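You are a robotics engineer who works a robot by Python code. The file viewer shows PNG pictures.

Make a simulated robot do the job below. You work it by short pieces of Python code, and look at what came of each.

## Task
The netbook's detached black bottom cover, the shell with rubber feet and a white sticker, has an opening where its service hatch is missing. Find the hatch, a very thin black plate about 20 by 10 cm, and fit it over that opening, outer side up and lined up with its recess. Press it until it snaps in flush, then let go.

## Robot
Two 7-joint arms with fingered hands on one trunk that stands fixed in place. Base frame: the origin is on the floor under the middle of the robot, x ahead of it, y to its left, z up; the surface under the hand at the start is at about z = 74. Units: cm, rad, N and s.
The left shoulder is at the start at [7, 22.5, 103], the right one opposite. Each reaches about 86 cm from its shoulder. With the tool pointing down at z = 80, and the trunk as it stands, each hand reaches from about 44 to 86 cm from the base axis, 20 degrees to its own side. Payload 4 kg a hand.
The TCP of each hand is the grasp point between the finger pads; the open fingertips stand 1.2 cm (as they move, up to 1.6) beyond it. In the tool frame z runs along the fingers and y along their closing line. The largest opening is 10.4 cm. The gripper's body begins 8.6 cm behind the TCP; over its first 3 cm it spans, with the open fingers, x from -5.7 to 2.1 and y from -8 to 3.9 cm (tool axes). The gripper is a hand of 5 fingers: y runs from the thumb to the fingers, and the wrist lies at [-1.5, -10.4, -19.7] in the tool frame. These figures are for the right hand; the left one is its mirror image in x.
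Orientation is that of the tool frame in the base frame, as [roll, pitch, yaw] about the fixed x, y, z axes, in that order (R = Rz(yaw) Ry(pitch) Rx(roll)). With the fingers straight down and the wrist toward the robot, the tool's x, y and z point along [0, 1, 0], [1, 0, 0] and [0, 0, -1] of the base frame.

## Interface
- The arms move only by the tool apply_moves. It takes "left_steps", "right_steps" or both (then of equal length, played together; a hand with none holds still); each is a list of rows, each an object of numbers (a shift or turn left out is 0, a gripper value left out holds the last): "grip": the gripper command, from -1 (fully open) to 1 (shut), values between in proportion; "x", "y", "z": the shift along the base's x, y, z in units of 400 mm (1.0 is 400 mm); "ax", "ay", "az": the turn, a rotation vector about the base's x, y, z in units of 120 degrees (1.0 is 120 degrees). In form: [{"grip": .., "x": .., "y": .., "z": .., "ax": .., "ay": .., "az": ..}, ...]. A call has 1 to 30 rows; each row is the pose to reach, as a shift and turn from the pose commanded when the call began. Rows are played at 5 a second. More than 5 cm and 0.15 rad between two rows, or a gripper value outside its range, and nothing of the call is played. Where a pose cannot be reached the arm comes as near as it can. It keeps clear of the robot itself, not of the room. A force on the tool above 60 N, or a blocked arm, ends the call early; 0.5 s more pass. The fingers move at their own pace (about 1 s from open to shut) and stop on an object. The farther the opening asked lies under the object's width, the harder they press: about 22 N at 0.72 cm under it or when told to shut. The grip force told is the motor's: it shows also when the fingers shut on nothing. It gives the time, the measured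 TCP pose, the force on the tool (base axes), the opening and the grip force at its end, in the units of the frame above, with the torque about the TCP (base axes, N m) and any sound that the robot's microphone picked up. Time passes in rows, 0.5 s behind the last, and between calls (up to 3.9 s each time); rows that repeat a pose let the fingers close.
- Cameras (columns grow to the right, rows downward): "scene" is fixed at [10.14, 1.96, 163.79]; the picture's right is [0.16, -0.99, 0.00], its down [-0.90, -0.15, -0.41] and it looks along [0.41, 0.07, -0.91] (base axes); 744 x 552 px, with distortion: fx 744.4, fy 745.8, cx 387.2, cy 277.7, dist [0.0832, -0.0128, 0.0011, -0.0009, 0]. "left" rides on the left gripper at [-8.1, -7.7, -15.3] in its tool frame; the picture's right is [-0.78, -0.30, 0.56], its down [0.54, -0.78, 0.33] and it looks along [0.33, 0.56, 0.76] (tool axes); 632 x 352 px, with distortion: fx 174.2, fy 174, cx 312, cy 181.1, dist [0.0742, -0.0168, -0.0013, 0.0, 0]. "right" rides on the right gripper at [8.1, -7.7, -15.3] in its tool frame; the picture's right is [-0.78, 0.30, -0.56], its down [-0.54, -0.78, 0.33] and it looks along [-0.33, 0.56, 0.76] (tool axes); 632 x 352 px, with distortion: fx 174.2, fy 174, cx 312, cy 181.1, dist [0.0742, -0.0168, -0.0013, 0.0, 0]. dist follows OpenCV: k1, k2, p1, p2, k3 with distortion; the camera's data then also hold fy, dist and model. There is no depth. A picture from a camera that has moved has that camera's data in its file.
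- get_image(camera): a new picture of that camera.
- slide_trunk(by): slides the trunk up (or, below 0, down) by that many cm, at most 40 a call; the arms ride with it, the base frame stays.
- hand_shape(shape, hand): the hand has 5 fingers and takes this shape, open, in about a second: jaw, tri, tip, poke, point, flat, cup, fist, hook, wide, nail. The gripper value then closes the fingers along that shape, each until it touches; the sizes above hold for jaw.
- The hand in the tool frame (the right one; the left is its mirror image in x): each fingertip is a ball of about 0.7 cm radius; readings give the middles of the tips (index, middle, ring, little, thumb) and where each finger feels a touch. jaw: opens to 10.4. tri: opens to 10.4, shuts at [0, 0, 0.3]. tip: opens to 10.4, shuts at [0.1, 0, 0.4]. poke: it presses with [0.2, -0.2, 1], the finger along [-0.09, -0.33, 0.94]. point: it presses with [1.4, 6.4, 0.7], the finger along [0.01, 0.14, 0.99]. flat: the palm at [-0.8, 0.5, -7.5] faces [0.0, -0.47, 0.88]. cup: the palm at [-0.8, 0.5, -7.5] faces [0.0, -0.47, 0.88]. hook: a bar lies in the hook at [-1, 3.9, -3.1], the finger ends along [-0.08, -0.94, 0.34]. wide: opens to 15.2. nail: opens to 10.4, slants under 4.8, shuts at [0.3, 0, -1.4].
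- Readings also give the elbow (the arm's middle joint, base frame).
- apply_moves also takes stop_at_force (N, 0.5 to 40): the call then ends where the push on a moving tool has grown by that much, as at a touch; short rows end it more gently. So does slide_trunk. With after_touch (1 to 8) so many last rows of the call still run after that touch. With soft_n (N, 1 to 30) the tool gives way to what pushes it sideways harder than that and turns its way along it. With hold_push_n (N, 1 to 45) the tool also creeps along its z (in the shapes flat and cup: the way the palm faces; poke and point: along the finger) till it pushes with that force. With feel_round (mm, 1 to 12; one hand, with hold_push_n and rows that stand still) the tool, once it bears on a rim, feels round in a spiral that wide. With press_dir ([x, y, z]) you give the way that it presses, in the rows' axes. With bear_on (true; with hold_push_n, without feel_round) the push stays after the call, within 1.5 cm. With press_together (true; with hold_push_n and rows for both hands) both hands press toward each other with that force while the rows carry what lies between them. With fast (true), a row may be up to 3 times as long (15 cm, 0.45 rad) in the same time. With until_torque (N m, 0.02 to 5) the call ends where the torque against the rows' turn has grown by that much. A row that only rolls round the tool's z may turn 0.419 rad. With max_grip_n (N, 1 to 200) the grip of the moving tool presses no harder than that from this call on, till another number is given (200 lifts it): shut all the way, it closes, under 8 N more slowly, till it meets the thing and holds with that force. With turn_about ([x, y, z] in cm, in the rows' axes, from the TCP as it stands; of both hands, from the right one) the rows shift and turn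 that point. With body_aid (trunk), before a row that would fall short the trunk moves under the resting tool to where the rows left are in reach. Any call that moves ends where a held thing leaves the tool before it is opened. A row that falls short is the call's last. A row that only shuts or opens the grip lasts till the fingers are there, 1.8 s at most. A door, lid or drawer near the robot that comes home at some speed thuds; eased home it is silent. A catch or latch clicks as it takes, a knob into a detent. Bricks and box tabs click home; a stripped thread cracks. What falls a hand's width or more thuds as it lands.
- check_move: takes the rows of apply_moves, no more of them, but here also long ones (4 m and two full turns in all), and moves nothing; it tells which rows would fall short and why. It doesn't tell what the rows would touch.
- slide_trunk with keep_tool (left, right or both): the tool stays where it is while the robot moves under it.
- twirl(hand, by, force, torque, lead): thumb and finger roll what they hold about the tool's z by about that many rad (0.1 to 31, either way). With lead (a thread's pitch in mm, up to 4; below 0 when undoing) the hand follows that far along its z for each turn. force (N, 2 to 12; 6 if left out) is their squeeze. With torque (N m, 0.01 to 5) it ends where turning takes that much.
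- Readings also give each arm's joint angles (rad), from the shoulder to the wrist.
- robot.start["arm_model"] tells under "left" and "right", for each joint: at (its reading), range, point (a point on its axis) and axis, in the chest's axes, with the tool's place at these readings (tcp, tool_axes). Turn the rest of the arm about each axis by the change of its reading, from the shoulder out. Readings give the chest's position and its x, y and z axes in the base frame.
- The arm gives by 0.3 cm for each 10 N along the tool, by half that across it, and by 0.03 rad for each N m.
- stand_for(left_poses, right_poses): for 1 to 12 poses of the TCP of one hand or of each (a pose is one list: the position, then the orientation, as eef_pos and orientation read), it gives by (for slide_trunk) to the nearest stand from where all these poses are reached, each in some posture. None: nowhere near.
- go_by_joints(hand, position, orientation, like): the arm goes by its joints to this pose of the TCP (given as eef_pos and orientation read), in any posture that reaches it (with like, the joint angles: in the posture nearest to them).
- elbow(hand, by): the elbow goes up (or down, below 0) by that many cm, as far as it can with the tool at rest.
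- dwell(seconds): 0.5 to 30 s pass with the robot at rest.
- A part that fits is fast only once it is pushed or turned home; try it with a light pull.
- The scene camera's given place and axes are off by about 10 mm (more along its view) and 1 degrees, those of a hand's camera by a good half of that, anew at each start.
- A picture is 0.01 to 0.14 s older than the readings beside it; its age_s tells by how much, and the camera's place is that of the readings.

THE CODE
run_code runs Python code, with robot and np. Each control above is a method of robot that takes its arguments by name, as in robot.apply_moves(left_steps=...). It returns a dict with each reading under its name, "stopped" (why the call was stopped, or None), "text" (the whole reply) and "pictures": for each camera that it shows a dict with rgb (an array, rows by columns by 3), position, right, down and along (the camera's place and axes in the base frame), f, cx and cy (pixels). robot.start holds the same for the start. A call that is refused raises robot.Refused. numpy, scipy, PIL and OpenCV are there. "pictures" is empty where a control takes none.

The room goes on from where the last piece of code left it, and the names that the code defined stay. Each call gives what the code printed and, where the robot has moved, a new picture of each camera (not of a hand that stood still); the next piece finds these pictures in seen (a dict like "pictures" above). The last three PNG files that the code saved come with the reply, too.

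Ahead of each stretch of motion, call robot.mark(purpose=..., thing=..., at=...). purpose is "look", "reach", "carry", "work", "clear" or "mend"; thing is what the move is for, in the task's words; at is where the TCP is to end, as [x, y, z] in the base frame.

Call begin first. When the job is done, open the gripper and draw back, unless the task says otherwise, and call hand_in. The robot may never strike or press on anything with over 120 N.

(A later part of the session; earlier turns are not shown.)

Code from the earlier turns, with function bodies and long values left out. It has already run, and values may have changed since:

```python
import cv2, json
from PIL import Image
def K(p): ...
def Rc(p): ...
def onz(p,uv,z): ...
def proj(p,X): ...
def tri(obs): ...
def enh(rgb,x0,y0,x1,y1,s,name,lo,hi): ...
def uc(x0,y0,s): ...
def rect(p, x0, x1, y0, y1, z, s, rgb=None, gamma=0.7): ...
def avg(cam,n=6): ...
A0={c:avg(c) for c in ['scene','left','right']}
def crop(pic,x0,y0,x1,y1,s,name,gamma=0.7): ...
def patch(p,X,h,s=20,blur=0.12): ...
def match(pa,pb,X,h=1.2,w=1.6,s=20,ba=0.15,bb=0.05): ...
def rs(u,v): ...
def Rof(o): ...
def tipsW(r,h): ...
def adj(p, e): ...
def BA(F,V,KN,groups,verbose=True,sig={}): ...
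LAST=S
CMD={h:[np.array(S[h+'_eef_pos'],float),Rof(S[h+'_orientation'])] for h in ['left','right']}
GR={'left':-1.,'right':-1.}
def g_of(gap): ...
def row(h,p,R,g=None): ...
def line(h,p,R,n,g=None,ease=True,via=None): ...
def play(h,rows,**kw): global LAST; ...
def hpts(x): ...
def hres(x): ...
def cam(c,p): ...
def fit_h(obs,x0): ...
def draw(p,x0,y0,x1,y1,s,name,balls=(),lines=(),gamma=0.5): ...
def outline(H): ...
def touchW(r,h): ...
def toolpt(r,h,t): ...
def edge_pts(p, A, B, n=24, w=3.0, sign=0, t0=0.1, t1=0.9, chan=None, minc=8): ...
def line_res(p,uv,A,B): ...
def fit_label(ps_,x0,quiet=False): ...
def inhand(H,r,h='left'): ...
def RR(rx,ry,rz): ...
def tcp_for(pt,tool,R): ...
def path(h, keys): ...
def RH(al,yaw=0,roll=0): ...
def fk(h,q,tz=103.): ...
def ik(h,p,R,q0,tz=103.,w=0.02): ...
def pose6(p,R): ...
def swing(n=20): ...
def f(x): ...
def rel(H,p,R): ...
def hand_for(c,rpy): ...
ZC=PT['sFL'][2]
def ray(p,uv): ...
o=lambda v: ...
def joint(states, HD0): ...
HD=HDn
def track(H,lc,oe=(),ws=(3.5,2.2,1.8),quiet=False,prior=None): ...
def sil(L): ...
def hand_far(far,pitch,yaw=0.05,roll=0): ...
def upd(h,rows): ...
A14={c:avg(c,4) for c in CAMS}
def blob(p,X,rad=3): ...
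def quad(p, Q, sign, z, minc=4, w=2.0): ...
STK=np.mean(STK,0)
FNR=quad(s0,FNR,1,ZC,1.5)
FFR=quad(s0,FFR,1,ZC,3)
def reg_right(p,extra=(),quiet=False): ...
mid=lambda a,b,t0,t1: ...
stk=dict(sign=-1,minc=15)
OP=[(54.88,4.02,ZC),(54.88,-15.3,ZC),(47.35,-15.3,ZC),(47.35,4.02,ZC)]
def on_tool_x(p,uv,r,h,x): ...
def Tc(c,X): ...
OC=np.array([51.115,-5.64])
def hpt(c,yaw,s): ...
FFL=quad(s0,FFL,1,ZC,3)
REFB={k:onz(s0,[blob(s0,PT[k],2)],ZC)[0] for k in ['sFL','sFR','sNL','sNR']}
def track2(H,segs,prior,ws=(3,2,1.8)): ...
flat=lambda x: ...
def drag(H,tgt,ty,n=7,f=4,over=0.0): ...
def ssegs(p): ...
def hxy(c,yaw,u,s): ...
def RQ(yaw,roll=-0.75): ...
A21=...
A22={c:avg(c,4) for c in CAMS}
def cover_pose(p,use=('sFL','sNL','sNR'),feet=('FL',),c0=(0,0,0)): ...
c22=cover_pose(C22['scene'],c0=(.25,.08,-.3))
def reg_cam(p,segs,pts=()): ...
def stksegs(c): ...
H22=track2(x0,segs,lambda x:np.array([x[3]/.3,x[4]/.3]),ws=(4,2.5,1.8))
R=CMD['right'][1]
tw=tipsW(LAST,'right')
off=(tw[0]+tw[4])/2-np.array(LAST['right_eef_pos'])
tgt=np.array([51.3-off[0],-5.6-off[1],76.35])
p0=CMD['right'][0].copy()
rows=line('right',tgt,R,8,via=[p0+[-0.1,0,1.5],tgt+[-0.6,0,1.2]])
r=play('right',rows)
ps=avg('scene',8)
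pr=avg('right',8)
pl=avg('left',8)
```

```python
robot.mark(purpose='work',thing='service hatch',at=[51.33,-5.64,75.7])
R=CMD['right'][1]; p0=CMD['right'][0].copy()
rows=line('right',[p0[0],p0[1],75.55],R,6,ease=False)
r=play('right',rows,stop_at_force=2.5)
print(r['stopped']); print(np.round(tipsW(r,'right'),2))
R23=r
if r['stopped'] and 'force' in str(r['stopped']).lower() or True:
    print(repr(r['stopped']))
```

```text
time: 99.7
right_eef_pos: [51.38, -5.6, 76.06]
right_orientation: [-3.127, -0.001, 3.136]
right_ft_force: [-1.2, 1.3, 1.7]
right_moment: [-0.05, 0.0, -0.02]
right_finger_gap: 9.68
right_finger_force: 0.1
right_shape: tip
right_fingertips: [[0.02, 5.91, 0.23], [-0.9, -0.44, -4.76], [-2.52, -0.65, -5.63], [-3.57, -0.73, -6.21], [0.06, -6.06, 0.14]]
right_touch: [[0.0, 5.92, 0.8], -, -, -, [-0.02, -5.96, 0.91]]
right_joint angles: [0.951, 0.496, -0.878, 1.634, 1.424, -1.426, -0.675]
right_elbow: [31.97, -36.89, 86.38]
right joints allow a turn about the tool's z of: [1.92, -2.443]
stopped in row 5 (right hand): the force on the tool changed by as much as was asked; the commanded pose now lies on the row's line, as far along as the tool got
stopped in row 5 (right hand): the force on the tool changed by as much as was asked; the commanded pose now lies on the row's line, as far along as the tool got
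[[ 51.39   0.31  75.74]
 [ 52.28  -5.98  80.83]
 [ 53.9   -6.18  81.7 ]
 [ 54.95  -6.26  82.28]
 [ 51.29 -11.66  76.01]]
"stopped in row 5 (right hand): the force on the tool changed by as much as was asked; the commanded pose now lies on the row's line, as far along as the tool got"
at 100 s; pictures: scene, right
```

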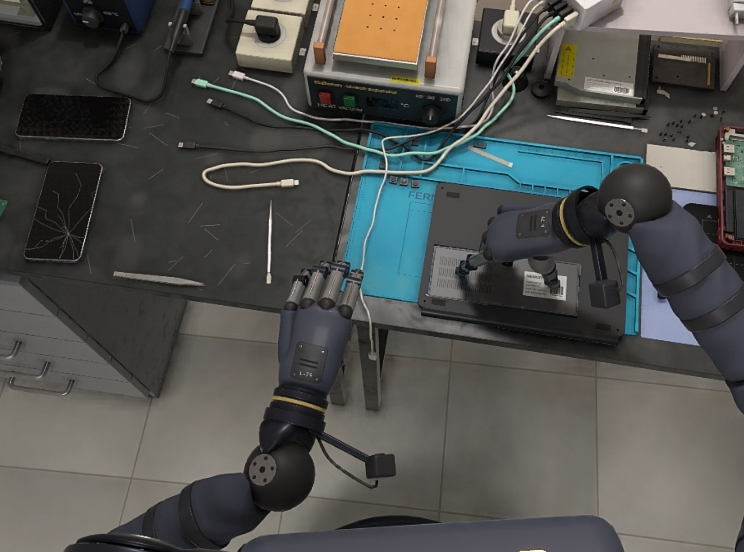

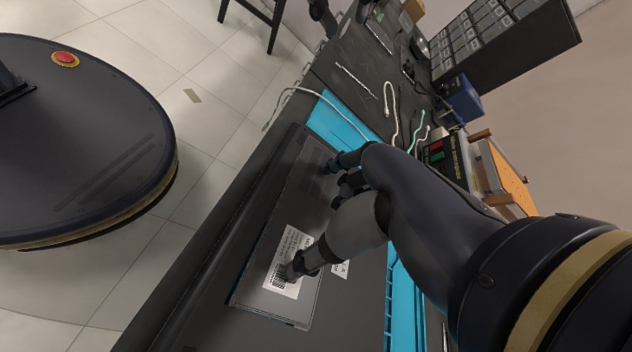

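```python
robot.mark(purpose='work',thing='service hatch',at=[51.35,-5.6,75.7])
rows=[dict(x=0.,y=0.,z=0.,grip=-1.) for i in range(8)]
r=play('right',rows,hold_push_n=15,press_dir=[0,0,-1])
print(r['stopped']); print(np.round(tipsW(r,'right'),2))
try: print(np.round(touchW(r,'right'),2))
except Exception as e: print(e, touchW(r,'right'))
R24=r
ps=avg('scene',8)
crop(ps,410,215,630,350,6,'s_now.png',0.6)
pr=avg('right',8)
crop(pr,200,110,400,350,5,'r_now.png',0.5)
pl=avg('left',8)
crop(pl,390,100,632,260,5,'l_now.png',0.6)
```

```text
time: 101.8
right_eef_pos: [51.42, -5.54, 76.06]
right_orientation: [3.138, 0.007, 3.135]
right_ft_force: [0.3, 0.2, 10.6]
right_mean force: [-0.36, -1.48, 13.77]
right_moment: [0.03, 0.01, -0.02]
right_finger_gap: 8.56
right_finger_force: 0.1
right_shape: tip
right_fingertips: [[0.06, 4.91, 0.5], [-0.9, -0.44, -4.76], [-2.52, -0.65, -5.63], [-3.57, -0.73, -6.21], [-0.01, -5.68, 0.1]]
right_touch: [[0.36, 5.41, 1.1], -, -, -, [0.29, -6.01, 0.95]]
right_joint angles: [0.942, 0.497, -0.869, 1.632, 1.431, -1.415, -0.688]
right_elbow: [31.64, -36.94, 86.23]
right joints allow a turn about the tool's z of: [1.92, -2.443]
None
[[ 51.4   -0.63  75.58]
 [ 52.28  -6.    80.82]
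 [ 53.9   -6.23  81.71]
 [ 54.94  -6.32  82.29]
 [ 51.39 -11.22  75.94]]
[[ 51.1   -0.12  74.98]
 [ 51.1  -11.54  75.09]]
at 105 s; pictures: scene, right, s_now.png, r_now.png, l_now.png
```

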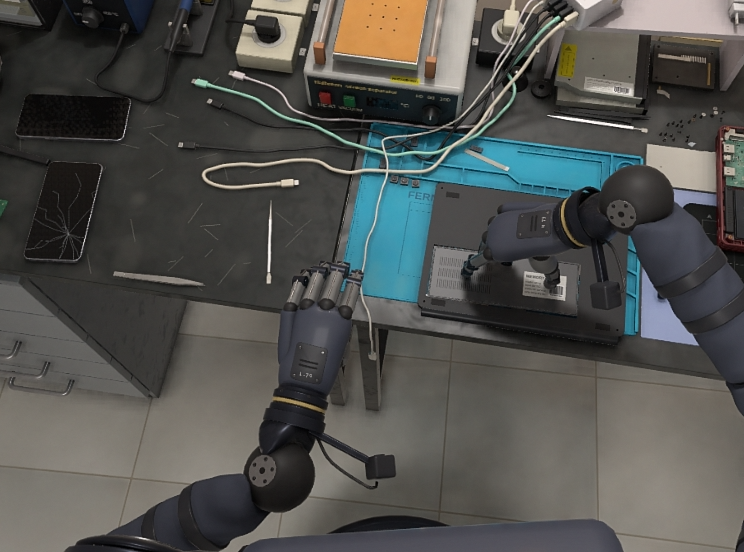

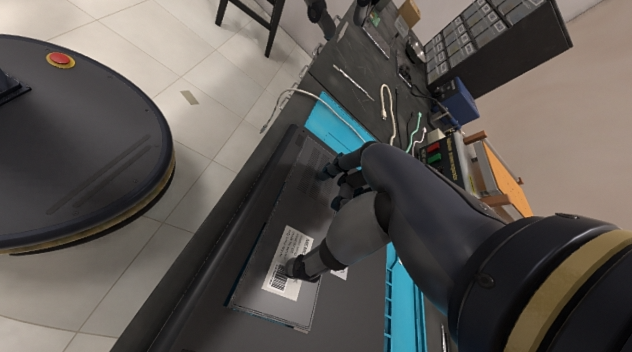

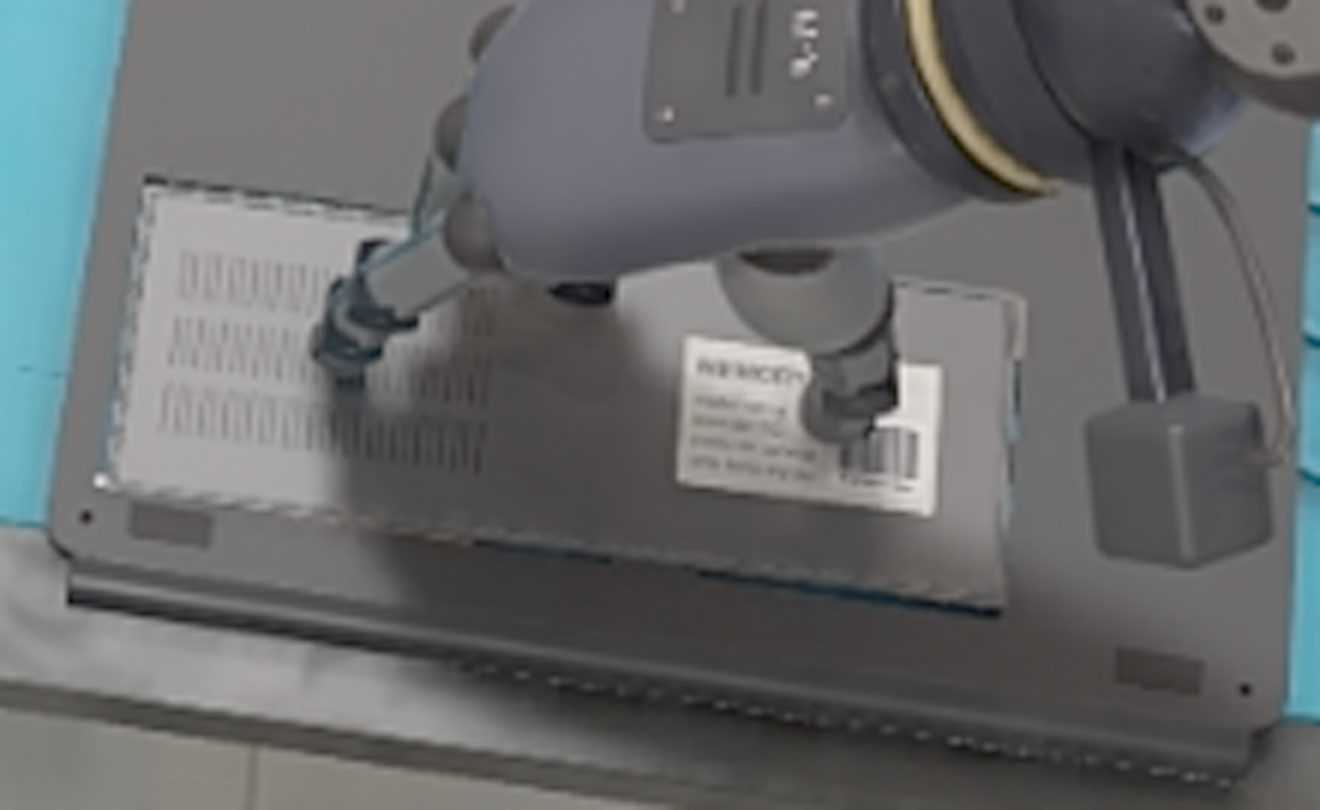

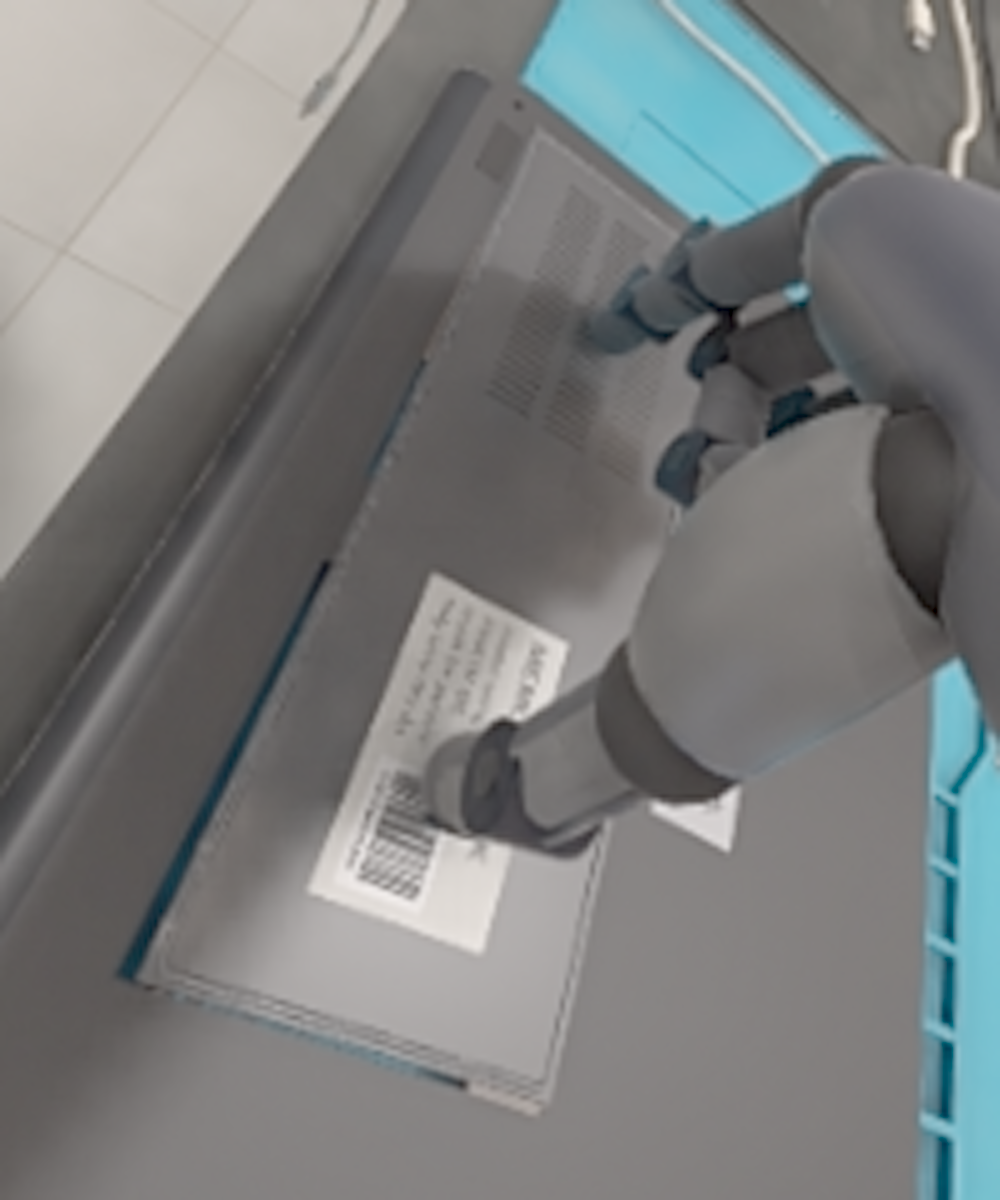

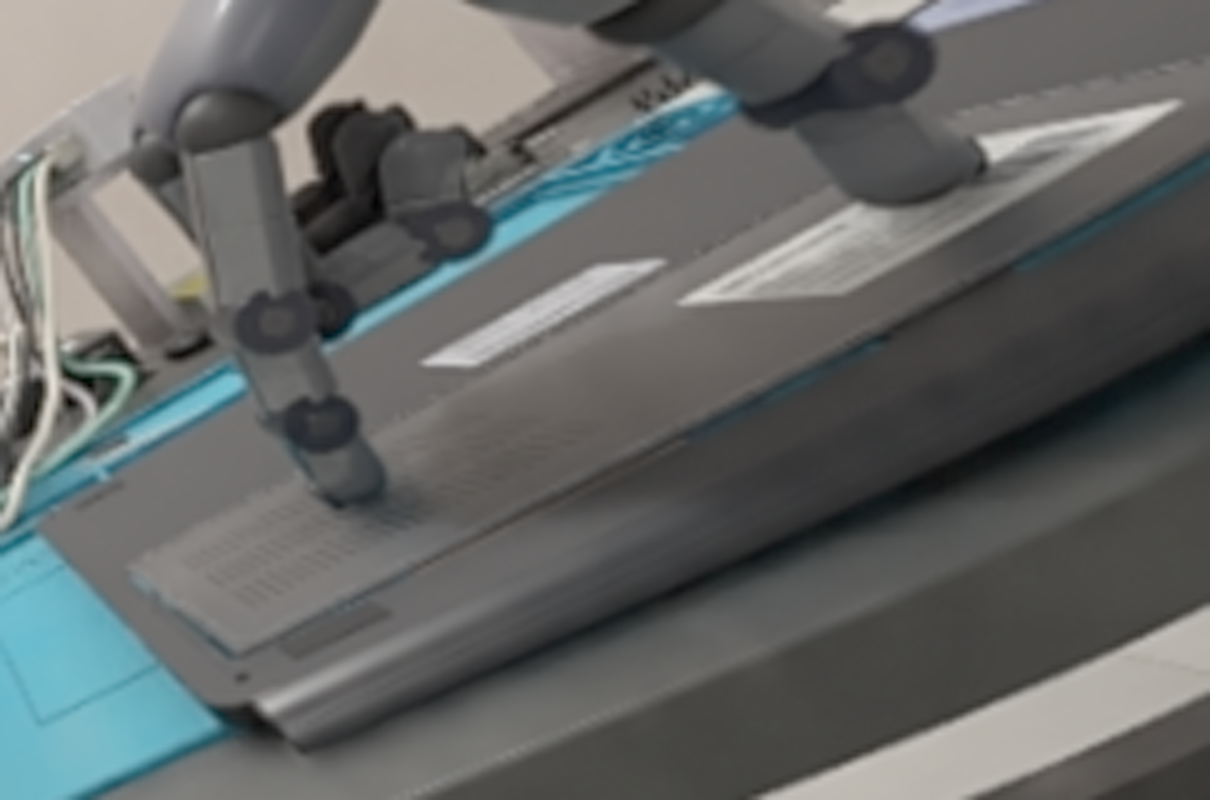

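```python
import re
G=dict(globals())
for k,v in G.items():
    if isinstance(v,dict) and 'text' in v and 'right_eef_pos' in v:
        try:
            t=np.round(touchW(v,'right'),2).tolist()
        except Exception as e: t=None
        print(k, v.get('time'), v['right_eef_pos'], v.get('right_ft_force'), t, [l for l in v['text'].split('\n') if 'heard' in l])
print([k for k,v in G.items() if isinstance(v,dict) and 'rgb' in v])
print([(k,list(v.keys())) for k,v in G.items() if isinstance(v,dict) and any(isinstance(x,dict) and 'rgb' in x for x in v.values())])
print(OP,OC,ZC,HD,H22,c22)
```

```text
S 0.0 [59.95, -11.66, 97.64] [-0.8, 0.0, 0.3] [] []
r 101.8 [51.42, -5.54, 76.06] [0.3, 0.2, 10.6] [[51.1, -0.12, 74.98], [51.1, -11.54, 75.09]] []
LAST 101.8 [51.42, -5.54, 76.06] [0.3, 0.2, 10.6] [[51.1, -0.12, 74.98], [51.1, -11.54, 75.09]] []
R2 7.7 [59.94, -11.65, 97.64] [-0.2, 0.8, 0.6] [] []
R3 10.4 [59.96, -11.65, 97.63] [0.1, -0.3, -0.3] [] []
R4 17.4 [59.96, -11.65, 97.63] [-0.3, 0.1, 0.7] [] []
R5 21.9 [59.95, -11.66, 97.62] [0.2, 0.3, 0.0] [] []
R6 23.4 [59.93, -11.66, 97.64] [0.1, -0.1, -0.1] [] []
R7 25.2 [59.96, -11.64, 97.63] [0.2, -0.1, -0.1] [] []
R8 30.7 [59.95, -11.66, 97.63] [-0.9, -0.8, -0.3] [] []
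R9 33.4 [59.96, -11.65, 97.62] [-0.3, -0.4, -0.3] [] []
R10 37.8 [59.96, -11.65, 97.63] [0.1, 0.0, -0.6] [] []
R11 41.5 [59.96, -11.66, 97.63] [-0.3, -0.5, -0.2] [] []
R12 46.2 [59.96, -11.68, 97.62] [-0.1, -0.7, 1.1] [] []
R13 47.1 [59.95, -11.67, 97.63] [-0.9, 0.0, -0.6] [] []
R14 51.3 [54.21, -10.57, 78.82] [-0.4, 0.7, -0.3] [] []
R15 52.9 [54.3, -10.63, 77.04] [-0.8, -0.5, 0.1] [] []
R16a 54.3 [54.42, -10.73, 76.79] [-0.7, 0.5, -0.2] [] []
R16 55.3 [54.36, -10.65, 76.77] [1.4, 0.8, 3.1] [[53.99, -7.52, 75.62], [54.12, -13.92, 75.59]] []
R17 61.8 [54.43, -10.64, 76.34] [0.1, 0.1, 2.7] [[54.05, -7.58, 75.06], [54.13, -13.95, 75.22]] []
R18a 66.2 [50.49, -8.18, 76.24] [0.2, 0.5, 0.0] [[50.89, -13.42, 75.23]] []
R18 68.5 [50.98, -7.99, 76.15] [-0.1, -0.8, 3.7] [[50.84, -13.6, 75.13]] []
R19a 70.0 [51.05, -7.74, 76.37] [0.2, 0.4, 6.2] [[50.81, -2.51, 75.21], [50.85, -13.06, 75.37]] []
R19 72.1 [51.48, -7.84, 76.21] [-2.0, 0.1, 3.5] [[51.4, -2.71, 75.1], [50.97, -13.16, 75.17]] []
R20 75.9 [51.29, -7.7, 76.14] [-0.2, -0.2, 0.4] [[50.94, -12.93, 75.3]] []
R21 81.4 [46.27, -5.66, 75.84] [0.3, 0.5, 0.8] [[46.6, -11.65, 75.1]] []
R22 84.9 [47.17, -5.23, 75.84] [0.7, 0.0, 3.4] [[47.4, 0.52, 74.96], [47.66, -11.44, 75.13]] ['heard: snap']
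R23 99.7 [51.38, -5.6, 76.06] [-1.2, 1.3, 1.7] [[51.41, 0.31, 75.17], [51.37, -11.57, 75.24]] []
R24 101.8 [51.42, -5.54, 76.06] [0.3, 0.2, 10.6] [[51.1, -0.12, 74.98], [51.1, -11.54, 75.09]] []
['ps', 'pl', 'pr', 'pc', 'L12', 's0', 'l0', 'l1', 'r0', 'Rr', 'Rr14', 'Ll']
[('seen', ['scene', 'right', 'left']), ('P0', ['scene', 'right', 'left']), ('A0', ['scene', 'left', 'right']), ('A1', ['scene', 'left']), ('CV', ['scene', 'left', 'right', 'left1', 'scene1', 'left2']), ('A2', ['scene', 'left']), ('A3', ['scene', 'left']), ('A4', ['scene', 'left']), ('A5', ['scene', 'left']), ('A6', ['scene', 'left']), ('A', ['scene', 'left']), ('A7', ['left', 'scene']), ('A8', ['scene', 'left']), ('A9', ['scene', 'left']), ('A10', ['scene', 'left']), ('A11', ['scene', 'left']), ('A12', ['scene', 'left', 'right']), ('CM12', ['scene', 'left', 'right']), ('C13', ['scene', 'left', 'right']), ('A14', ['scene', 'left', 'right']), ('C14', ['scene', 'left', 'right']), ('A15', ['scene', 'left', 'right']), ('C15', ['scene', 'left', 'right']), ('A16', ['scene', 'left', 'right']), ('C16', ['scene', 'left', 'right']), ('A17', ['scene', 'left', 'right']), ('C17', ['scene', 'left', 'right']), ('A18', ['scene', 'left', 'right']), ('C18', ['scene', 'left', 'right']), ('A19', ['scene', 'left', 'right']), ('C19', ['scene', 'left', 'right']), ('A20', ['scene', 'left', 'right']), ('C20', ['scene', 'left', 'right']), ('A21', ['scene', 'left', 'right']), ('C21', ['scene', 'left', 'right']), ('A22', ['scene', 'left', 'right']), ('C22', ['scene', 'left', 'right'])]
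[(54.88, 4.02, np.float64(75.11040150106184)), (54.88, -15.3, np.float64(75.11040150106184)), (47.35, -15.3, np.float64(75.11040150106184)), (47.35, 4.02, np.float64(75.11040150106184))] [51.12 -5.64] 75.11040150106184 [19.13  7.43  1.63 -1.82 -2.5  -7.94] [51.28 -5.58 75.12 -0.35 -1.28  1.32] [ 0.22  0.09 -0.45]
at 105 s; pictures: none, as the robot has not moved
```

```python
A24={'scene':ps,'right':pr,'left':pl}
crop(A0['scene'],410,215,630,350,6,'a.png',0.6)
for k in ['A14','A15','A16','A17','A21','A22']:
    p=G[k]['right']; print(k,p['position'], proj(p,np.array(OP)).round(0).tolist())
p=A14['right']; uv=proj(p,np.array(OP)); 
crop(p,200,110,400,350,5,'b.png',0.5)
crop(A21['right'],200,110,400,350,5,'c.png',0.5)
```

```text
A14 [ 46.06 -18.35  94.18] [[328.0, 144.0], [285.0, 261.0], [218.0, 231.0], [292.0, 115.0]]
A15 [ 46.18 -18.37  92.41] [[335.0, 138.0], [292.0, 261.0], [221.0, 228.0], [297.0, 106.0]]
A16 [ 46.38 -18.27  91.94] [[335.0, 136.0], [292.0, 260.0], [218.0, 226.0], [298.0, 103.0]]
A17 [ 46.21 -18.25  91.81] [[337.0, 136.0], [295.0, 261.0], [221.0, 227.0], [299.0, 103.0]]
A21 [ 38.64 -13.47  91.13] [[373.0, 190.0], [344.0, 361.0], [275.0, 332.0], [338.0, 161.0]]
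A22 [ 39.05 -12.7   91.26] [[367.0, 185.0], [341.0, 357.0], [269.0, 335.0], [330.0, 156.0]]
at 105 s; pictures: a.png, b.png, c.png
```

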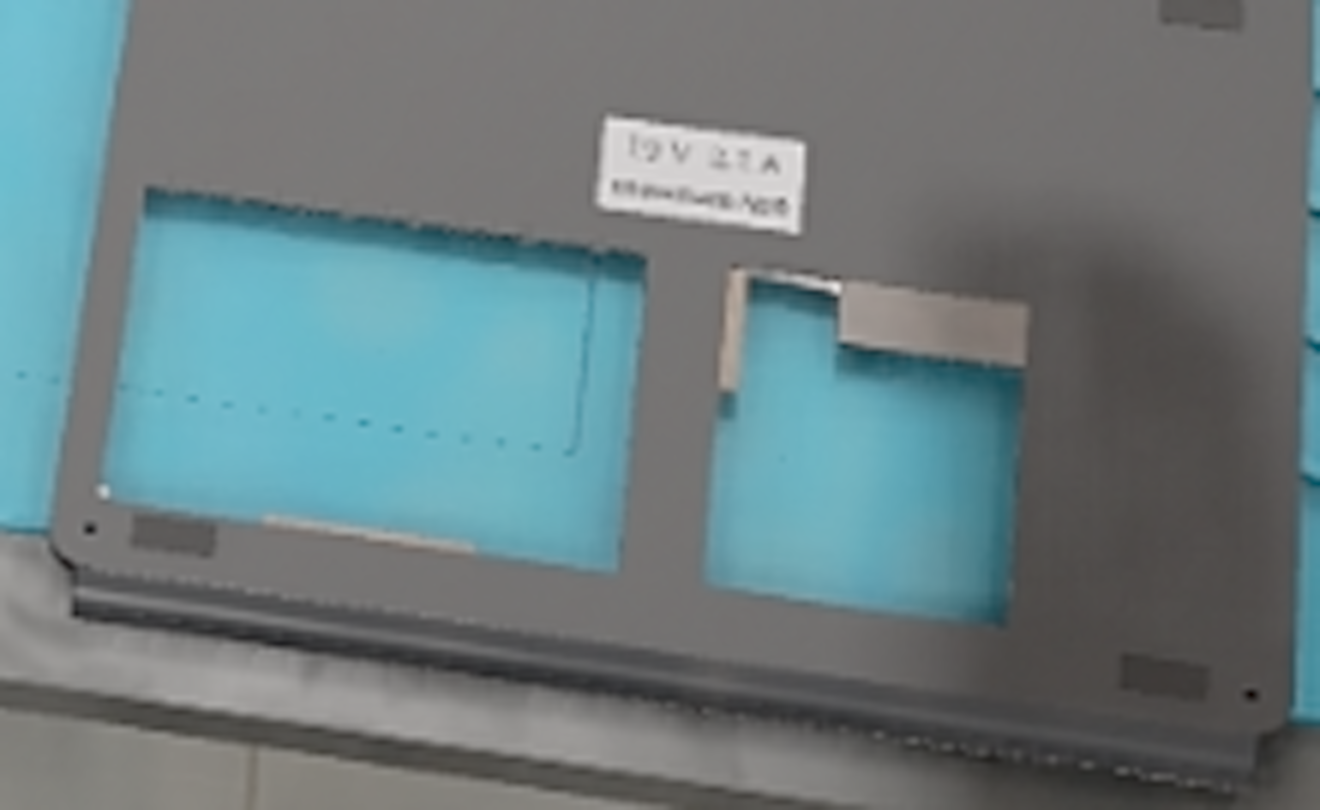

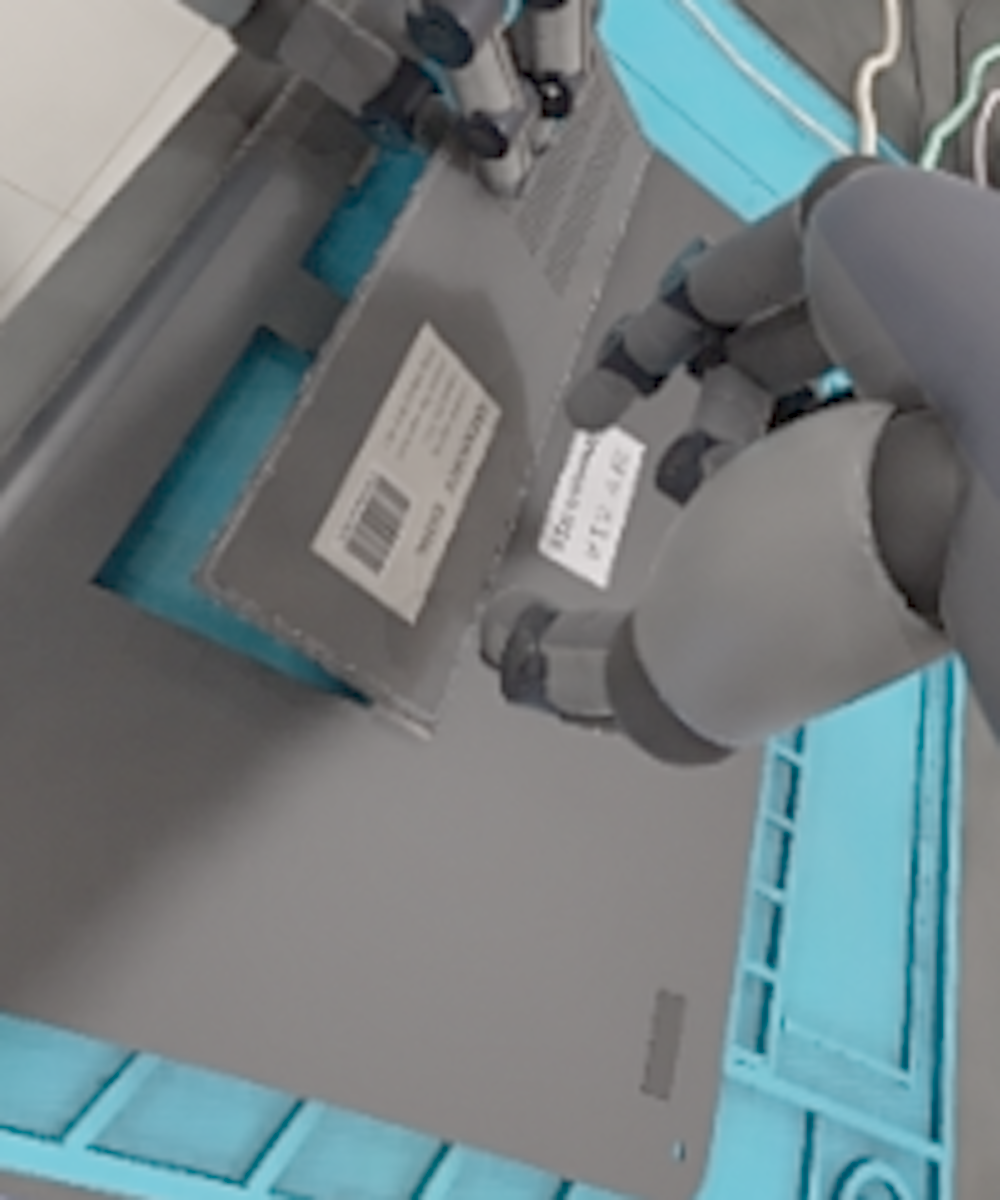

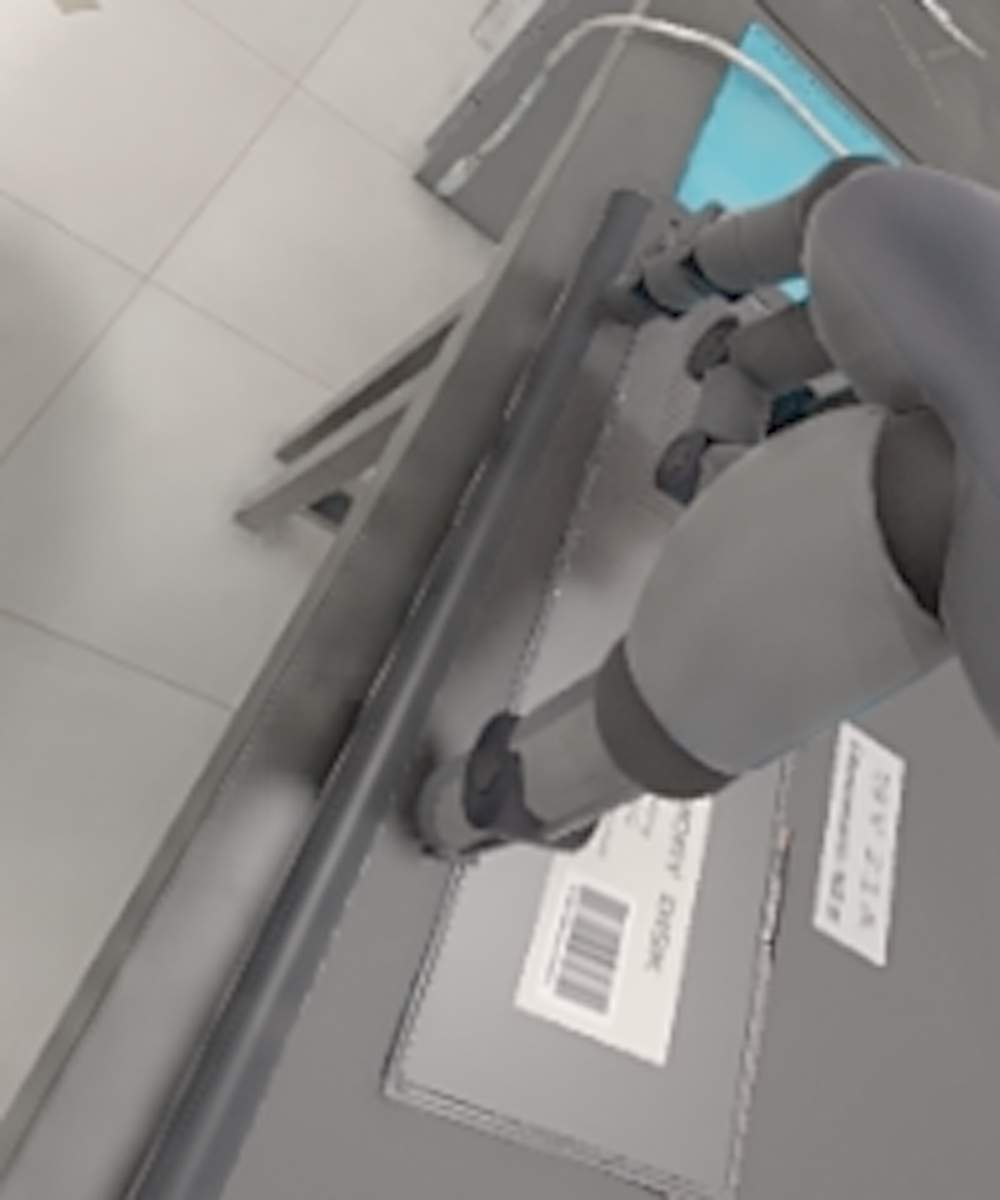

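```python
print(stksegs if not callable(stksegs) else '')
print([k for k in G if k.upper()==k and len(k)<6])
for k in ['A17','A18','A19','A20','A21','A22']:
    print(k,G[k]['left']['position'])
print(A24['left']['position'])
ims=[]
for A_ in [A21,A22,A24]:
    im=A_['left']['rgb'][105:200,455:632].astype(np.float32)
    im=np.clip(cv2.resize(im,None,fx=6,fy=6,interpolation=cv2.INTER_CUBIC),0,255); ims.append((255*(im/255.)**0.6).astype(np.uint8))
Image.fromarray(np.vstack(ims)).save('a.png')
```

```text
['S', 'P0', 'K', 'F', 'X', 'A0', 'G', 'T', 'V', 'KN', 'CAMS', 'BA', 'E', 'PT', 'LAST', 'CMD', 'GR', 'RD', 'R1', 'A1', 'CV', 'HX', 'RG', 'R2', 'A2', 'R3', 'A3', 'HD', 'H3', 'R4', 'A4', 'H4', 'RG2', 'R5', 'A5', 'R6', 'A6', 'LAB', 'H6', 'A', 'H', 'R7', 'A7', 'H7', 'RR', 'IDX', 'R8', 'A8', 'H8', 'Y', 'RH', 'AM', 'R', 'R9', 'A9', 'H9', 'PC', 'SW', 'R10', 'A10', 'T10', 'KN2', 'E2', 'PT2', 'RP', 'R11', 'A11', 'H11', 'IH', 'R12', 'A12', 'ZC', 'A_', 'B_', 'Q', 'CM12', 'H12', 'L12', 'OC', 'R13', 'C13', 'H13', 'RL', 'RPIN', 'R14', 'A14', 'C14', 'OP', 'LM', 'STK', 'FNR', 'FFR', 'EX', 'H14', 'R15', 'A15', 'C15', 'H15', 'R16', 'A16', 'C16', 'H16', 'KF', 'R0', 'R17', 'A17', 'C17', 'H17', 'R18', 'A18', 'C18', 'FFL', 'REFB', 'H18', 'R19', 'A19', 'C19', 'H19', 'RQ', 'R20', 'A20', 'C20', 'R21', 'A21', 'C21', 'R22', 'A22', 'C22', 'H22', 'R23', 'R24']
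A17 [25.2  -3.76 81.2 ]
A18 [25.2  -3.78 81.2 ]
A19 [25.2  -3.78 81.2 ]
A20 [25.27 -3.03 81.37]
A21 [25.69  6.39 84.13]
A22 [25.68  6.39 84.14]
[25.57  6.33 84.17]
at 105 s; pictures: a.png
```

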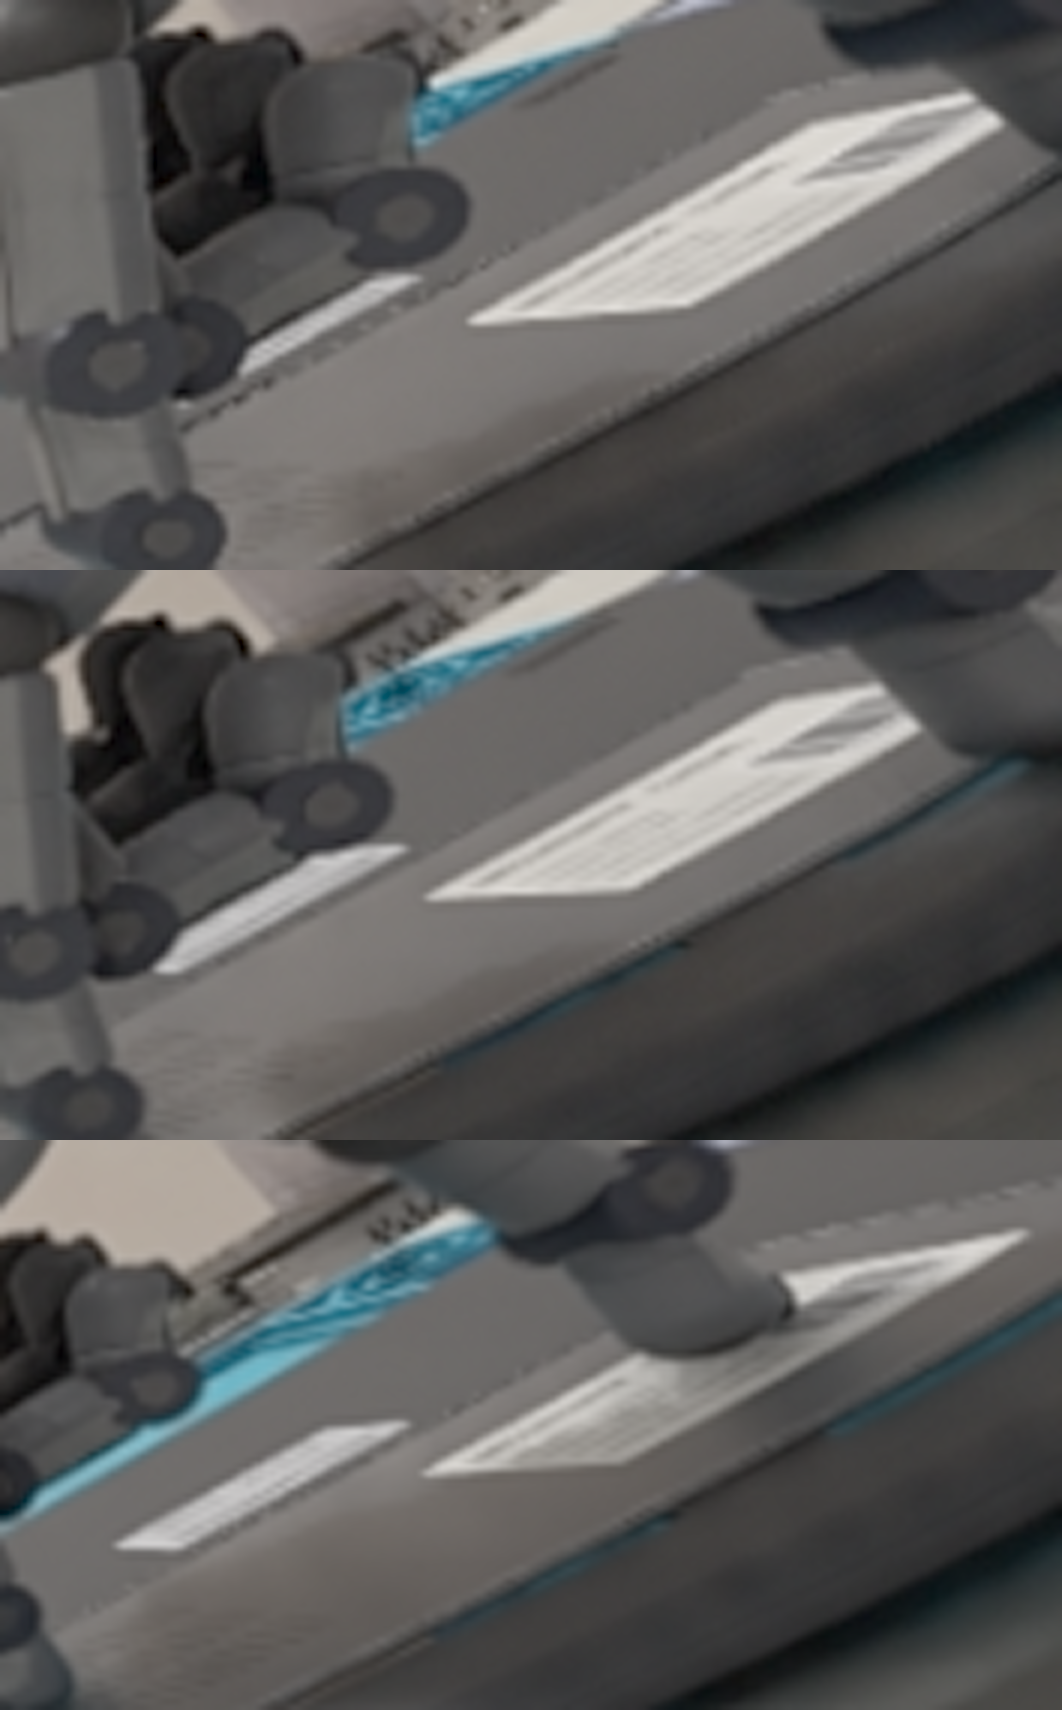

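```python
print(STK, stk)
C24={k:cam(k,v) for k,v in A24.items()}
def fitline(p,A,B,t0,t1,w=2.5,sign=-1,z=ZC,n=16):
    A=np.array(A,float);B=np.array(B,float)
    for it in range(2):
        uv=edge_pts(p,A,B,n=n,w=w if it==0 else 2.0,sign=sign,t0=t0,t1=t1,minc=12)
        if len(uv)<4: return None
        X=onz(p,uv,z); ax=0 if abs(A[0]-B[0])<abs(A[1]-B[1]) else 1
        off=np.median(X[:,ax]-np.interp(X[:,1-ax],*(np.array([[A[1-ax],B[1-ax]],[A[ax],B[ax]]])[:,np.argsort([A[1-ax],B[1-ax]])])))
        A[ax]+=off;B[ax]+=off;A[2]=B[2]=z
    k=np.polyfit(X[:,1-ax],X[:,ax],1)
    return X.mean(0),np.degrees(k[0]),len(uv)
c24=cover_pose(C24['scene'],use=('sFL','sNL','sNR'),feet=('FL','NR'),c0=c22)
H24=track2(np.r_[H22[:2],75.25,0,0,0.6],[(C24['scene'],'lFL','lFR',.08,.35,-1),(C24['scene'],'lFL','lFR',.86,.95,-1),(C24['scene'],'lNR','lNL',.05,.95,-1),(C24['scene'],'lNL','lFL',.1,.9,-1),(C24['scene'],'lFR','lNR',.1,.9,-1)],lambda x:np.r_[(x[2]-75.25)/.01,x[3:5]/.01])
h=hpts(np.r_[H24,HD])
for k,bx in [('scene',(410,215,630,350,6)),('left',(390,100,632,260,5)),('right',(200,110,400,350,5))]:
    draw(C24[k],*bx,k+'_o.png',lines=[([h[a] for a in ['lFL','lFR','lNR','lNL']],(255,0,0)),(Tc(c24,STK),(0,255,0)),(Tc(c24,OP),(255,255,0))])
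```

```text
[[ 58.15  -5.85  75.11]
 [ 58.15 -10.3   75.11]
 [ 55.92 -10.3   75.11]
 [ 55.92  -5.85  75.11]] {'sign': -1, 'minc': 15}
cover shift [ 0.21  0.09 -0.42] {'sFL': [0.267, -0.012], 'sNL': [0.268, 0.122], 'sNR': [0.094, 0.127], 'FL': [0.289, 0.004], 'NR': [0.126, 0.121]}
pose [51.3  -5.59 75.25 -0.    0.    1.03] [('lFL', 14, 0.02), ('lFL', 14, 0.01), ('lNR', 14, 0.04), ('lNL', 14, -0.03), ('lFR', 14, -0.04)]
at 105 s; pictures: scene_o.png, left_o.png, right_o.png
```

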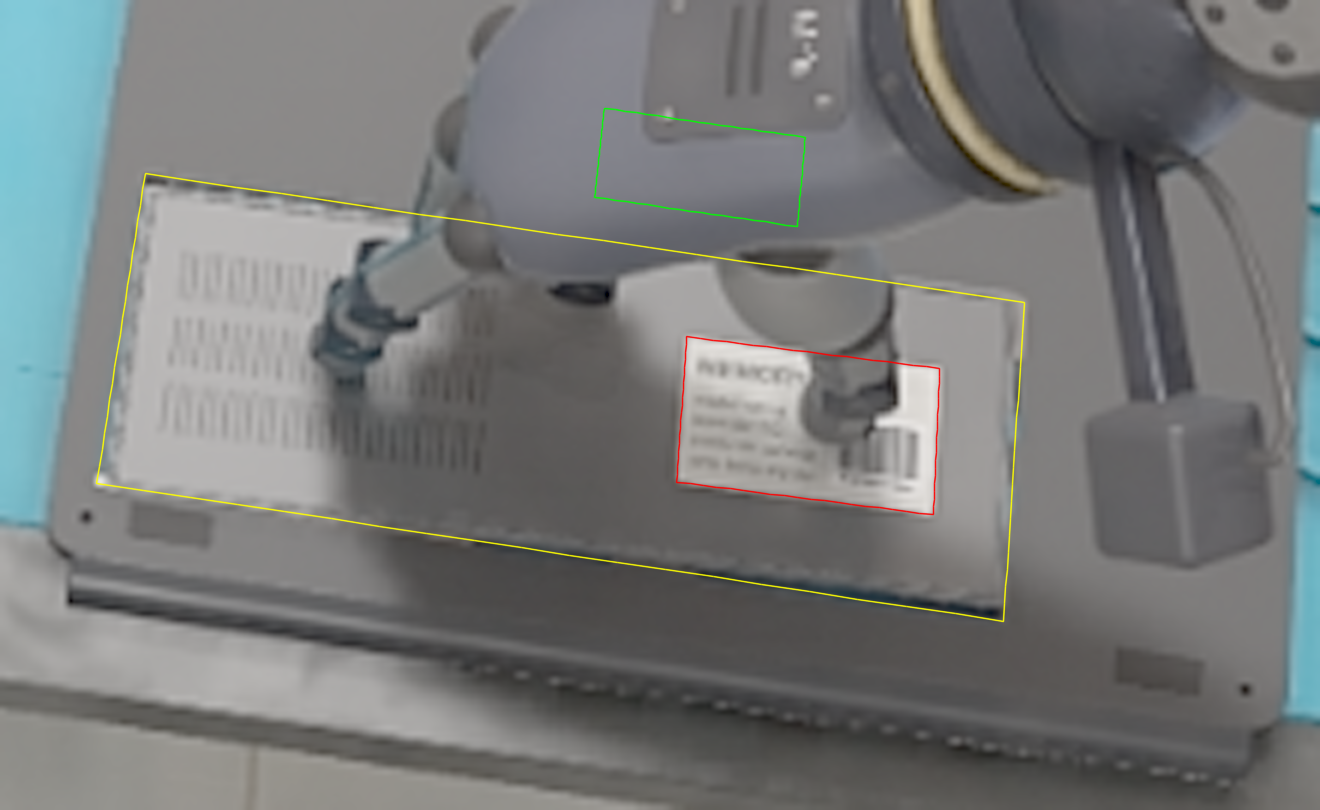

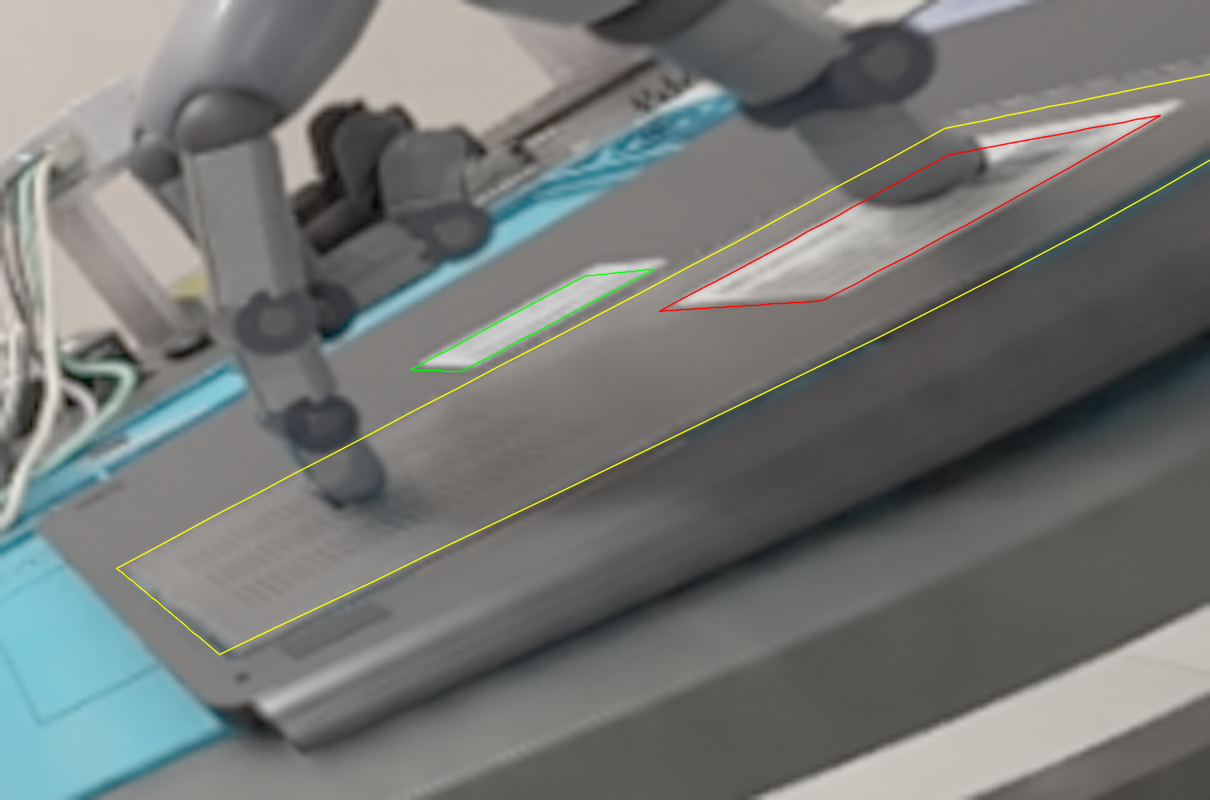

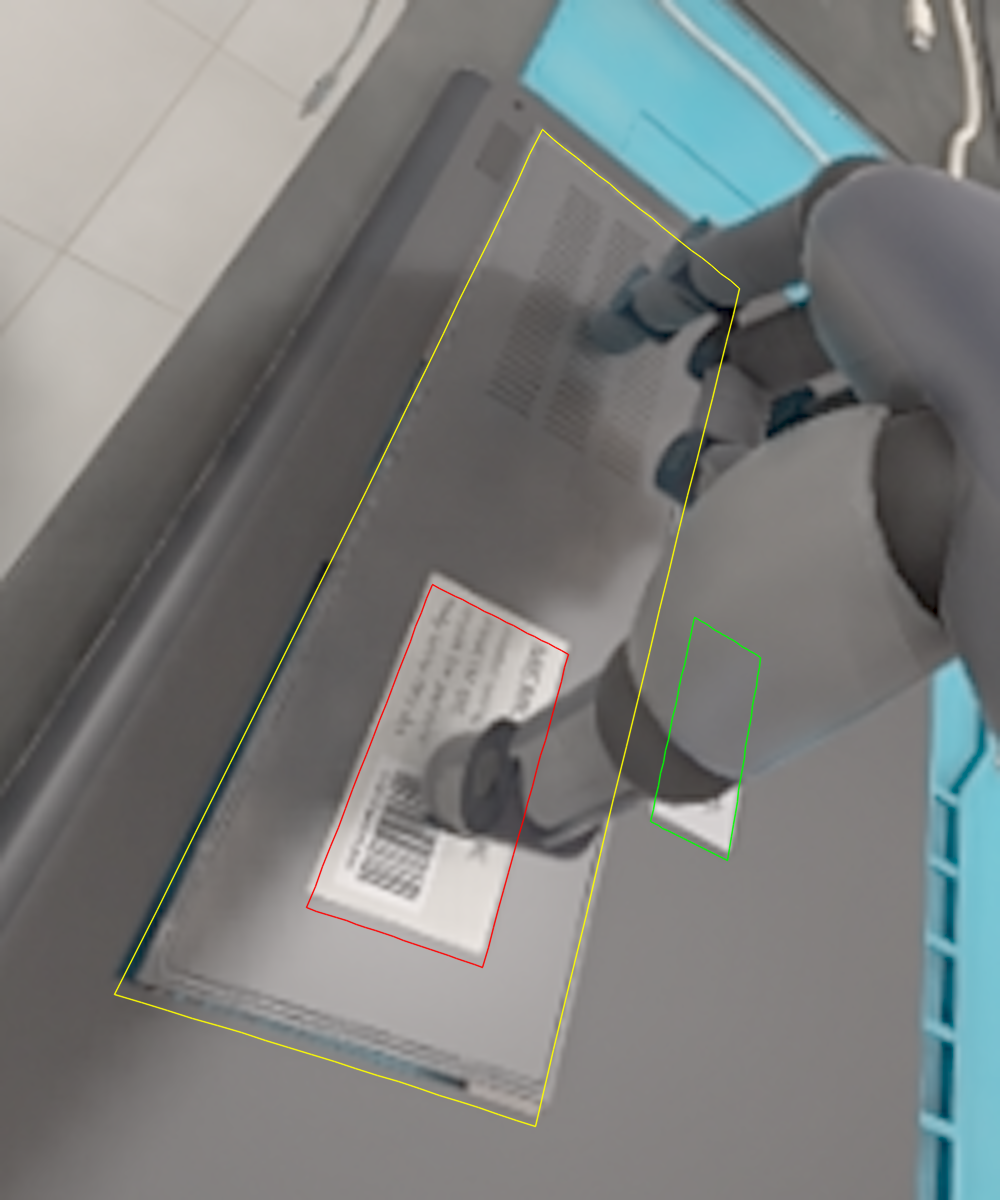

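```python
print(REFB, FFL, FNR, FFR, sep='\n')
print([ (k,G[k]) for k in G if re.fullmatch(r'c\d+',k)])
print([ (k,G[k]) for k in G if re.fullmatch(r'H(1[5-9]|2\d)',k)])
def rect(p,z,x0=44,x1=60,y0=-19,y1=7,s=50,gamma=0.55):
    xs=np.arange(x1,x0,-1/s); ys=np.arange(y1,y0,-1/s); Yg,Xg=np.meshgrid(ys,xs)
    uv=proj(p,np.c_[Xg.ravel(),Yg.ravel(),np.full(Xg.size,z)]).astype(np.float32).reshape(*Xg.shape,2)
    im=np.clip(cv2.remap(p['rgb'].astype(np.float32),uv[...,0],uv[...,1],cv2.INTER_CUBIC),0,255)
    return (255*(im/255.)**gamma).astype(np.uint8)
for k in C24: Image.fromarray(rect(C24[k],ZC)).save(k+'_o.png')
```

```text
{'sFL': array([63.59,  4.12, 75.11]), 'sFR': array([ 63.73, -20.35,  75.11]), 'sNL': array([46.56,  4.13, 75.11]), 'sNR': array([ 46.65, -20.33,  75.11])}
[[63.11  3.44 75.11]
 [63.11  1.61 75.11]
 [62.28  1.61 75.11]
 [62.28  3.44 75.11]]
[[ 47.17 -17.63  75.11]
 [ 47.17 -19.45  75.11]
 [ 46.32 -19.45  75.11]
 [ 46.32 -17.63  75.11]]
[[ 63.26 -17.8   75.11]
 [ 63.26 -19.67  75.11]
 [ 62.41 -19.67  75.11]
 [ 62.41 -17.8   75.11]]
[('c7', <function uc.<locals>.<lambda> at 0x7f844cbcb420>), ('c17', array([ 0.  ,  0.03, -0.13])), ('c18', array([ 0.04,  0.05, -0.17])), ('c19', array([ 0.08,  0.04, -0.2 ])), ('c20', array([ 0.11, -0.08,  0.09])), ('c22', array([ 0.22,  0.09, -0.45]))]
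[('H15', array([51.54, -5.64, 76.94, -0.41, 27.83, -0.  ])), ('H16', array([51.52, -5.63, 76.92, -0.63, 28.44, -0.49])), ('H17', array([50.34, -5.87, 75.23, -0.64,  0.42,  3.49])), ('H18', array([50.52, -5.71, 75.28,  0.01,  0.02,  3.39])), ('H19', array([50.66, -5.74, 75.28,  0.  ,  0.01,  2.85])), ('H22', array([51.28, -5.58, 75.12, -0.35, -1.28,  1.32]))]
at 105 s; pictures: scene_o.png, right_o.png, left_o.png
```

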